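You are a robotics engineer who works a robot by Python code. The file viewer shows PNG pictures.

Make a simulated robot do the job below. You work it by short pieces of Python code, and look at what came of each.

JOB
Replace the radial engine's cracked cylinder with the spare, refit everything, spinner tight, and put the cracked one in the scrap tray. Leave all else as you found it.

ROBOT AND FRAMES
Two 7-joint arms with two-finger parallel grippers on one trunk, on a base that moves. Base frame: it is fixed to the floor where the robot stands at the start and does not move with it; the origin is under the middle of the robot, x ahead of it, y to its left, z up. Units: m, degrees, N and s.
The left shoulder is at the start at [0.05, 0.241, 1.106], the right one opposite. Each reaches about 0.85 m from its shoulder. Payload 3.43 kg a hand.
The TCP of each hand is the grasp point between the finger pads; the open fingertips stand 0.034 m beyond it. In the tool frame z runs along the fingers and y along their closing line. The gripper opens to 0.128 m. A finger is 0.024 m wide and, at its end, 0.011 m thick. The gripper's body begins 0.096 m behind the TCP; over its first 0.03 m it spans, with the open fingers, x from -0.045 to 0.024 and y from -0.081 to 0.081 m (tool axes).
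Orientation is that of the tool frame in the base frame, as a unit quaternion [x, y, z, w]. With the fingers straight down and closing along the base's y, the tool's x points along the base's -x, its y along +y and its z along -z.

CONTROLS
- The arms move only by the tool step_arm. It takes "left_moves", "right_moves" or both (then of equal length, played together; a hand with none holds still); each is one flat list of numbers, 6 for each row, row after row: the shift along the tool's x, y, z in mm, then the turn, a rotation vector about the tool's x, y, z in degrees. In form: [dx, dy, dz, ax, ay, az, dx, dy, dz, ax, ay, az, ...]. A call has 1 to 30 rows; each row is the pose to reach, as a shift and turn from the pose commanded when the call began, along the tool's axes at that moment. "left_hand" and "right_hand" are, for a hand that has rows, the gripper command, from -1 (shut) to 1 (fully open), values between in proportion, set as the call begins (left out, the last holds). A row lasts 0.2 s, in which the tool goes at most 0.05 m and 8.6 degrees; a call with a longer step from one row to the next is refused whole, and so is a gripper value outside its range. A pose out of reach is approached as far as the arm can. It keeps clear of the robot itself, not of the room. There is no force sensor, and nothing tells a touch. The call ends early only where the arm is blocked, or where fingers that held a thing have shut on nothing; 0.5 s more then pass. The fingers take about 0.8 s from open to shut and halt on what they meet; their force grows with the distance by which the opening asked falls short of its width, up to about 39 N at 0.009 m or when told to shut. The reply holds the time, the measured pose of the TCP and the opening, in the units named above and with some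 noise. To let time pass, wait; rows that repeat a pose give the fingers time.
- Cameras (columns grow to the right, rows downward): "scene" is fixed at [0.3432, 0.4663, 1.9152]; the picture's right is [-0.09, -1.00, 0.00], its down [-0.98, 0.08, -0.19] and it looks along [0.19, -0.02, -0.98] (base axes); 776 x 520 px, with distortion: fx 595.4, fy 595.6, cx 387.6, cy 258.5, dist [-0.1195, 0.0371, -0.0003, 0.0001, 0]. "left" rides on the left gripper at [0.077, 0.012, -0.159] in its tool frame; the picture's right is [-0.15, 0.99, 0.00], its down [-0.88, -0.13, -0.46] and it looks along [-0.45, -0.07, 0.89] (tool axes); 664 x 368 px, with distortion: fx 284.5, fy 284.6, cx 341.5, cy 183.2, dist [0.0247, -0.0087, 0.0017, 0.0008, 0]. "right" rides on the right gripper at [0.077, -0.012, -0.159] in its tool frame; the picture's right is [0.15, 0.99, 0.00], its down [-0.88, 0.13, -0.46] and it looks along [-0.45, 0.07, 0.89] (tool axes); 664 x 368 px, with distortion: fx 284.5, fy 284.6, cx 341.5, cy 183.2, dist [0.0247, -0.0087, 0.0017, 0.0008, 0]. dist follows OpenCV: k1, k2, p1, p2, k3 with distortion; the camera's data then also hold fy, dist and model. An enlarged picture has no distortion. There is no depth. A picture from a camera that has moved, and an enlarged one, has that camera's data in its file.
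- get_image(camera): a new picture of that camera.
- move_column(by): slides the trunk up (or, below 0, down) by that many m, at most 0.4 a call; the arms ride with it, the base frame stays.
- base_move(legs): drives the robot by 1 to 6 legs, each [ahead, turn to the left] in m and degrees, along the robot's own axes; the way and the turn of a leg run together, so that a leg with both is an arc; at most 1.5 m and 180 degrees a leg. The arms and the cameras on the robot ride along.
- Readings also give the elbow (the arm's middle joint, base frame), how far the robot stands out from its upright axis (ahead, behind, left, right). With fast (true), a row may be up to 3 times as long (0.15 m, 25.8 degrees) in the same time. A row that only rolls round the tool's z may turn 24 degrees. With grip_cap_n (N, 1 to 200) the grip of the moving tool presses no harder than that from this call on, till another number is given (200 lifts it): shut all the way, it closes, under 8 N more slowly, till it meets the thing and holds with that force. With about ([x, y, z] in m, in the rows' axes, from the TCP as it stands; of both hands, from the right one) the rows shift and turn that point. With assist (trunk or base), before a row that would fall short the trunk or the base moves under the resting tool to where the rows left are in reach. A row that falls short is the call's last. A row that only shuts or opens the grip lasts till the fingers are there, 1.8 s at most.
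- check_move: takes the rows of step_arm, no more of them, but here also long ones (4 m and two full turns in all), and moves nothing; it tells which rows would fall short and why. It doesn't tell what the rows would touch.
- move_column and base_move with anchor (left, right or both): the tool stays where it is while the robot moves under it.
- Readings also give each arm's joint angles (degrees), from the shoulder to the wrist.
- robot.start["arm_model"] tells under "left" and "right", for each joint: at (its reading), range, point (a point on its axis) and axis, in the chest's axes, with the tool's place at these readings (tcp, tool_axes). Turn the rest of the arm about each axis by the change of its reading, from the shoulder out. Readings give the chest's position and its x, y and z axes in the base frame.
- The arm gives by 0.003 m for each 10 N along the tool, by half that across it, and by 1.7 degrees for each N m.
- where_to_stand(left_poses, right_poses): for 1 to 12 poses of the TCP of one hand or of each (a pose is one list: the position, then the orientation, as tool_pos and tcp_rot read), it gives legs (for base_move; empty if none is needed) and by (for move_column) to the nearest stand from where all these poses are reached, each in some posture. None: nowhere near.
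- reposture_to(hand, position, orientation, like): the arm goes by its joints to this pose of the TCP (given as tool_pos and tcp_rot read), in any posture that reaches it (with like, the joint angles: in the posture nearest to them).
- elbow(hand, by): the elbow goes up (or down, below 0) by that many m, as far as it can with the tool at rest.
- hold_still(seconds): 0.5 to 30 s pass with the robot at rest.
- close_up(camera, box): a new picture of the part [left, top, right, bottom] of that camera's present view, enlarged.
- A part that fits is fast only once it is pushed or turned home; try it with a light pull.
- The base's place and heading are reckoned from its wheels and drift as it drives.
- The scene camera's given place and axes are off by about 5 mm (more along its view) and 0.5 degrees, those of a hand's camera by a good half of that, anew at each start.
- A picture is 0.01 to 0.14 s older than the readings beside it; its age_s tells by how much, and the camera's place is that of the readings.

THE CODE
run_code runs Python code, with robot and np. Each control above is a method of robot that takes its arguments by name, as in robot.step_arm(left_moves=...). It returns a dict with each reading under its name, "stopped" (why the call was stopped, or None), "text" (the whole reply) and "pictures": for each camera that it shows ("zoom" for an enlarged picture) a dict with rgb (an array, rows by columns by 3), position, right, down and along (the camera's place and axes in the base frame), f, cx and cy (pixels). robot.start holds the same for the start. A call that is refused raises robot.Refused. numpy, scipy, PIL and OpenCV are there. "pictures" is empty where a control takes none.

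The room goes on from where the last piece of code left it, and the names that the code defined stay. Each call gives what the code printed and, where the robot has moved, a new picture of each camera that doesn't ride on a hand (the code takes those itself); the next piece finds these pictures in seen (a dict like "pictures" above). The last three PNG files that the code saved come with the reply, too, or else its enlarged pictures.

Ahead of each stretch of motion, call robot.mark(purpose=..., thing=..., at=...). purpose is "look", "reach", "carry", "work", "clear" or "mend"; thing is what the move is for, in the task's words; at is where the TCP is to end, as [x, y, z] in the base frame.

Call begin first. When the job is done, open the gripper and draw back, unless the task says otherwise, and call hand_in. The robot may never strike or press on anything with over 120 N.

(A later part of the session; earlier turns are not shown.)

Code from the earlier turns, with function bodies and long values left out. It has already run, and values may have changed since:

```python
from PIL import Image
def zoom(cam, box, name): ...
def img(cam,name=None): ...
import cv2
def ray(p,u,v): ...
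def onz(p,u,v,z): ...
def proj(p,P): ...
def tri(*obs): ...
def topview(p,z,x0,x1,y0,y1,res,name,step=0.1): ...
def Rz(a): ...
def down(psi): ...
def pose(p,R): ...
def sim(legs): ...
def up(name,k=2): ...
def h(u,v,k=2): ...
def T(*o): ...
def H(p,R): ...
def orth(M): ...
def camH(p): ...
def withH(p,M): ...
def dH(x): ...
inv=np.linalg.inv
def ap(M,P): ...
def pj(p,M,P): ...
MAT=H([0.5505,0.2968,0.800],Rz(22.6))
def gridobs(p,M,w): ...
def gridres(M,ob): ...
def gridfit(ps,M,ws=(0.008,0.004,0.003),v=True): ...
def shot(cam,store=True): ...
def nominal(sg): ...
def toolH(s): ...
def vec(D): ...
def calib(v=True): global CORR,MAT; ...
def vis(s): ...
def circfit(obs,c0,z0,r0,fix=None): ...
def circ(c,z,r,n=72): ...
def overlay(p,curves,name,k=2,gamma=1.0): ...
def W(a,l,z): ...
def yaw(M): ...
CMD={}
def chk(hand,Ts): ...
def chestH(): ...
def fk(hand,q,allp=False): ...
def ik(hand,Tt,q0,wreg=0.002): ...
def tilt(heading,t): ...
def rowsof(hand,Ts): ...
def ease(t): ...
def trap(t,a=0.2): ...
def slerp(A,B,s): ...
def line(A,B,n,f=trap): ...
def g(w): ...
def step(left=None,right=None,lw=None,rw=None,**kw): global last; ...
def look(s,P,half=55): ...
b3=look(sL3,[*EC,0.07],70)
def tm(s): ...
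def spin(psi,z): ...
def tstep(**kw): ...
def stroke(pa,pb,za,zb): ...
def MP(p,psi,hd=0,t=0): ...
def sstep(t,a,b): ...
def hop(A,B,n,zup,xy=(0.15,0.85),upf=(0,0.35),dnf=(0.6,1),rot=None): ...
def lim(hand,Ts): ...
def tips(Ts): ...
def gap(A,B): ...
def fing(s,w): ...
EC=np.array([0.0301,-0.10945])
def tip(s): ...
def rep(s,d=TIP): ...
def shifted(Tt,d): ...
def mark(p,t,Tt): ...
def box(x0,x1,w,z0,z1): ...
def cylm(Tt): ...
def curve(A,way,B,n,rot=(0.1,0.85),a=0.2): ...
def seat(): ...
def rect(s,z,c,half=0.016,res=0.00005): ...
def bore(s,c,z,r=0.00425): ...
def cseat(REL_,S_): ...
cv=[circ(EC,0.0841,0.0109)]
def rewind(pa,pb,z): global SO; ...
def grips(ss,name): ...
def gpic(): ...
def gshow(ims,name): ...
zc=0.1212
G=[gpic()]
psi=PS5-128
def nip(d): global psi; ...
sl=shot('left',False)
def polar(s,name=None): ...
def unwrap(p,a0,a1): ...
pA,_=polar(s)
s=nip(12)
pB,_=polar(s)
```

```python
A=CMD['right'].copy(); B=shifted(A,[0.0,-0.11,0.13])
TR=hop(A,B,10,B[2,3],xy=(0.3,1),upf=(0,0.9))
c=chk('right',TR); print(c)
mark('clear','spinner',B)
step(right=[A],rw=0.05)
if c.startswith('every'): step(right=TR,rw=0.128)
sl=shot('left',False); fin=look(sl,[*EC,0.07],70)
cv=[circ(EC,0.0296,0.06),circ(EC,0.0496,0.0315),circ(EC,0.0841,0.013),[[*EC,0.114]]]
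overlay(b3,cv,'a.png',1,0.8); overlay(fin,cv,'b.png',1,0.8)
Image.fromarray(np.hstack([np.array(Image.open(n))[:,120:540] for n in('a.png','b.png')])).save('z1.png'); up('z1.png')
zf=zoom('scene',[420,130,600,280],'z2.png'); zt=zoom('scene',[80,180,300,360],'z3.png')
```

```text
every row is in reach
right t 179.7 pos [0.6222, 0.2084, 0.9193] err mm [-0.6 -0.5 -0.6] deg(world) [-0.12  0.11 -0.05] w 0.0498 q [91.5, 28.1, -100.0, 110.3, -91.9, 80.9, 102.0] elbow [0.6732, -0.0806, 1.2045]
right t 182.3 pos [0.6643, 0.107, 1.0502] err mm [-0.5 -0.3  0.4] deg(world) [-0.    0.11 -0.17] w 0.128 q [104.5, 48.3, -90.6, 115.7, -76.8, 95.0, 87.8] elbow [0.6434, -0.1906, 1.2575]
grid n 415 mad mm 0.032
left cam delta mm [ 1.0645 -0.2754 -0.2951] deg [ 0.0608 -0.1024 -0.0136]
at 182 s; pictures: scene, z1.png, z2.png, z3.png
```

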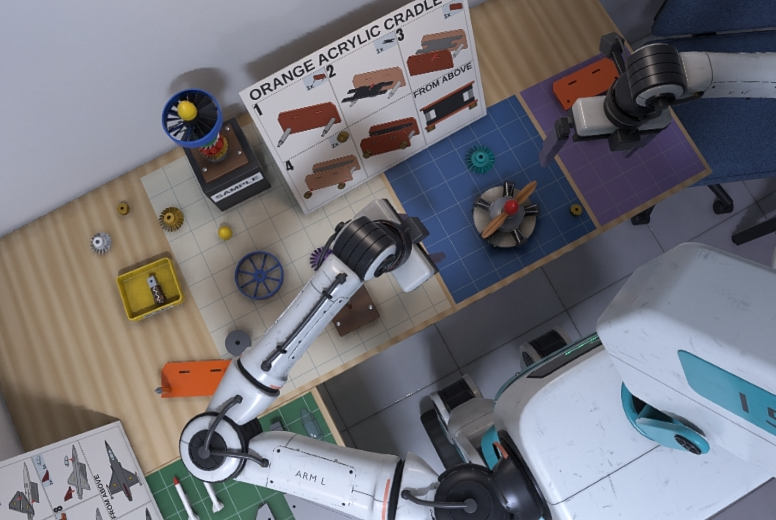

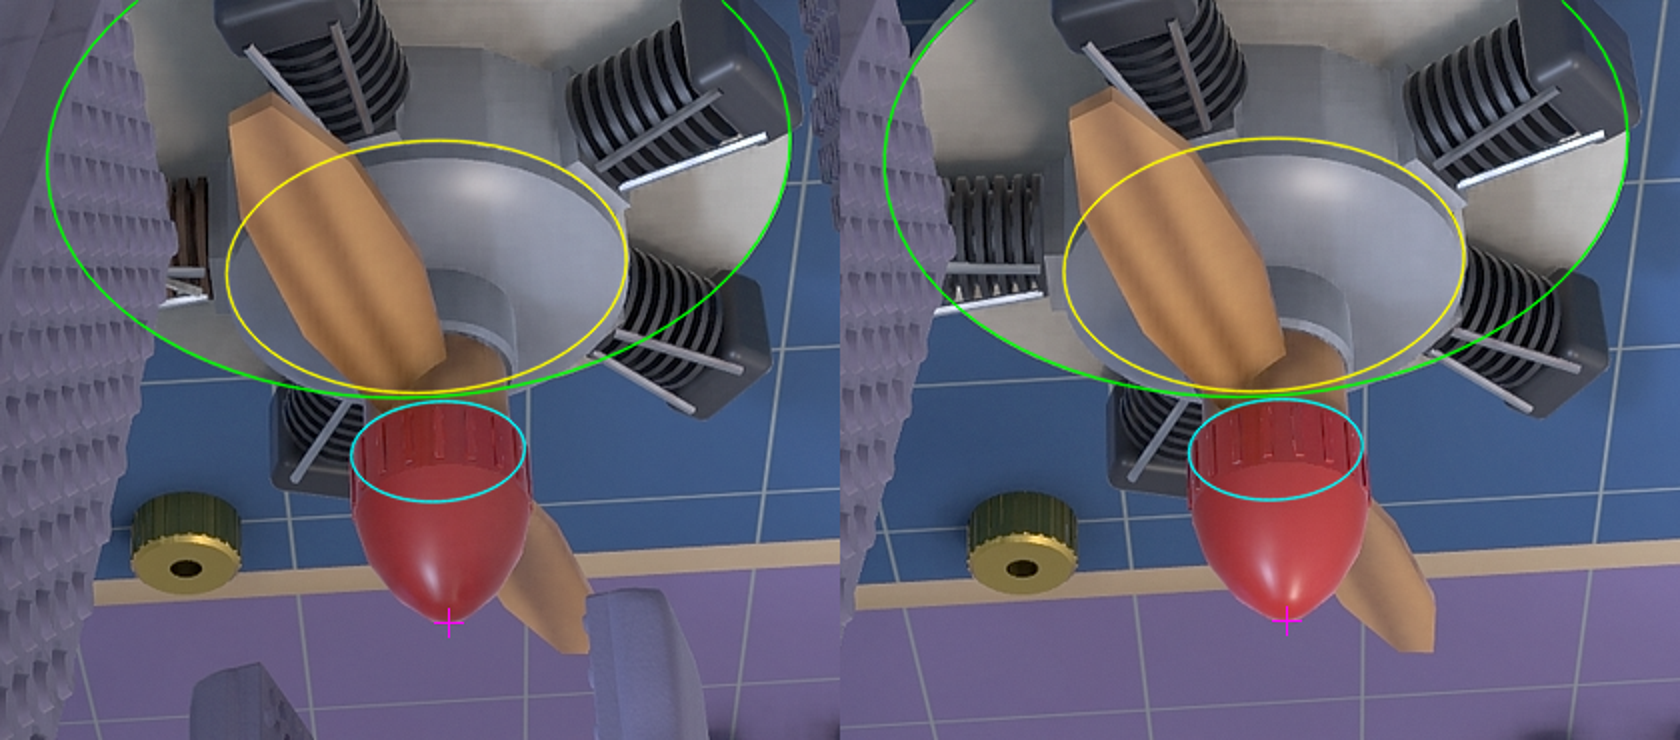

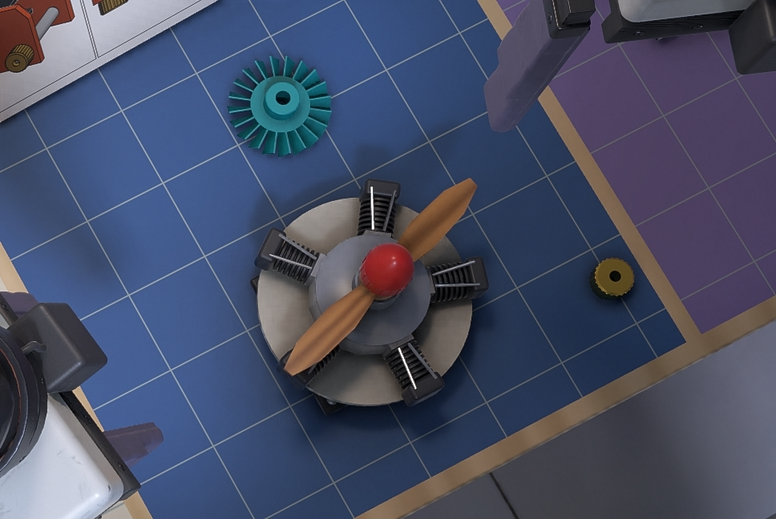

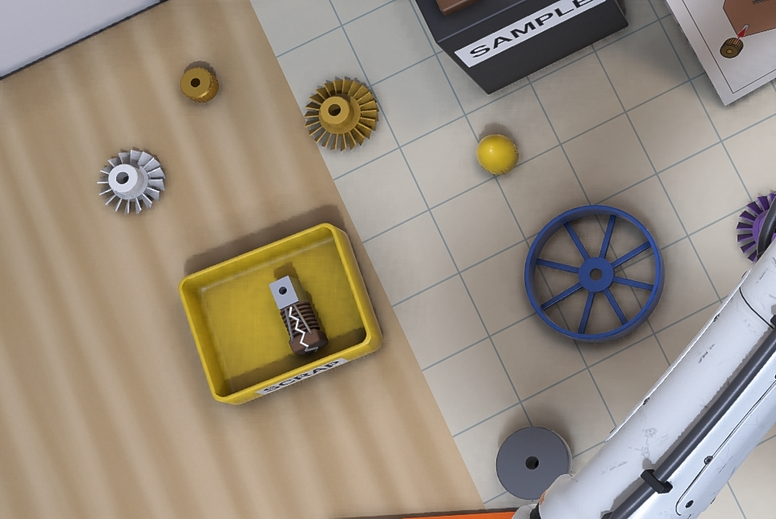

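Request:
hand_in()

```text
Handed in.
```

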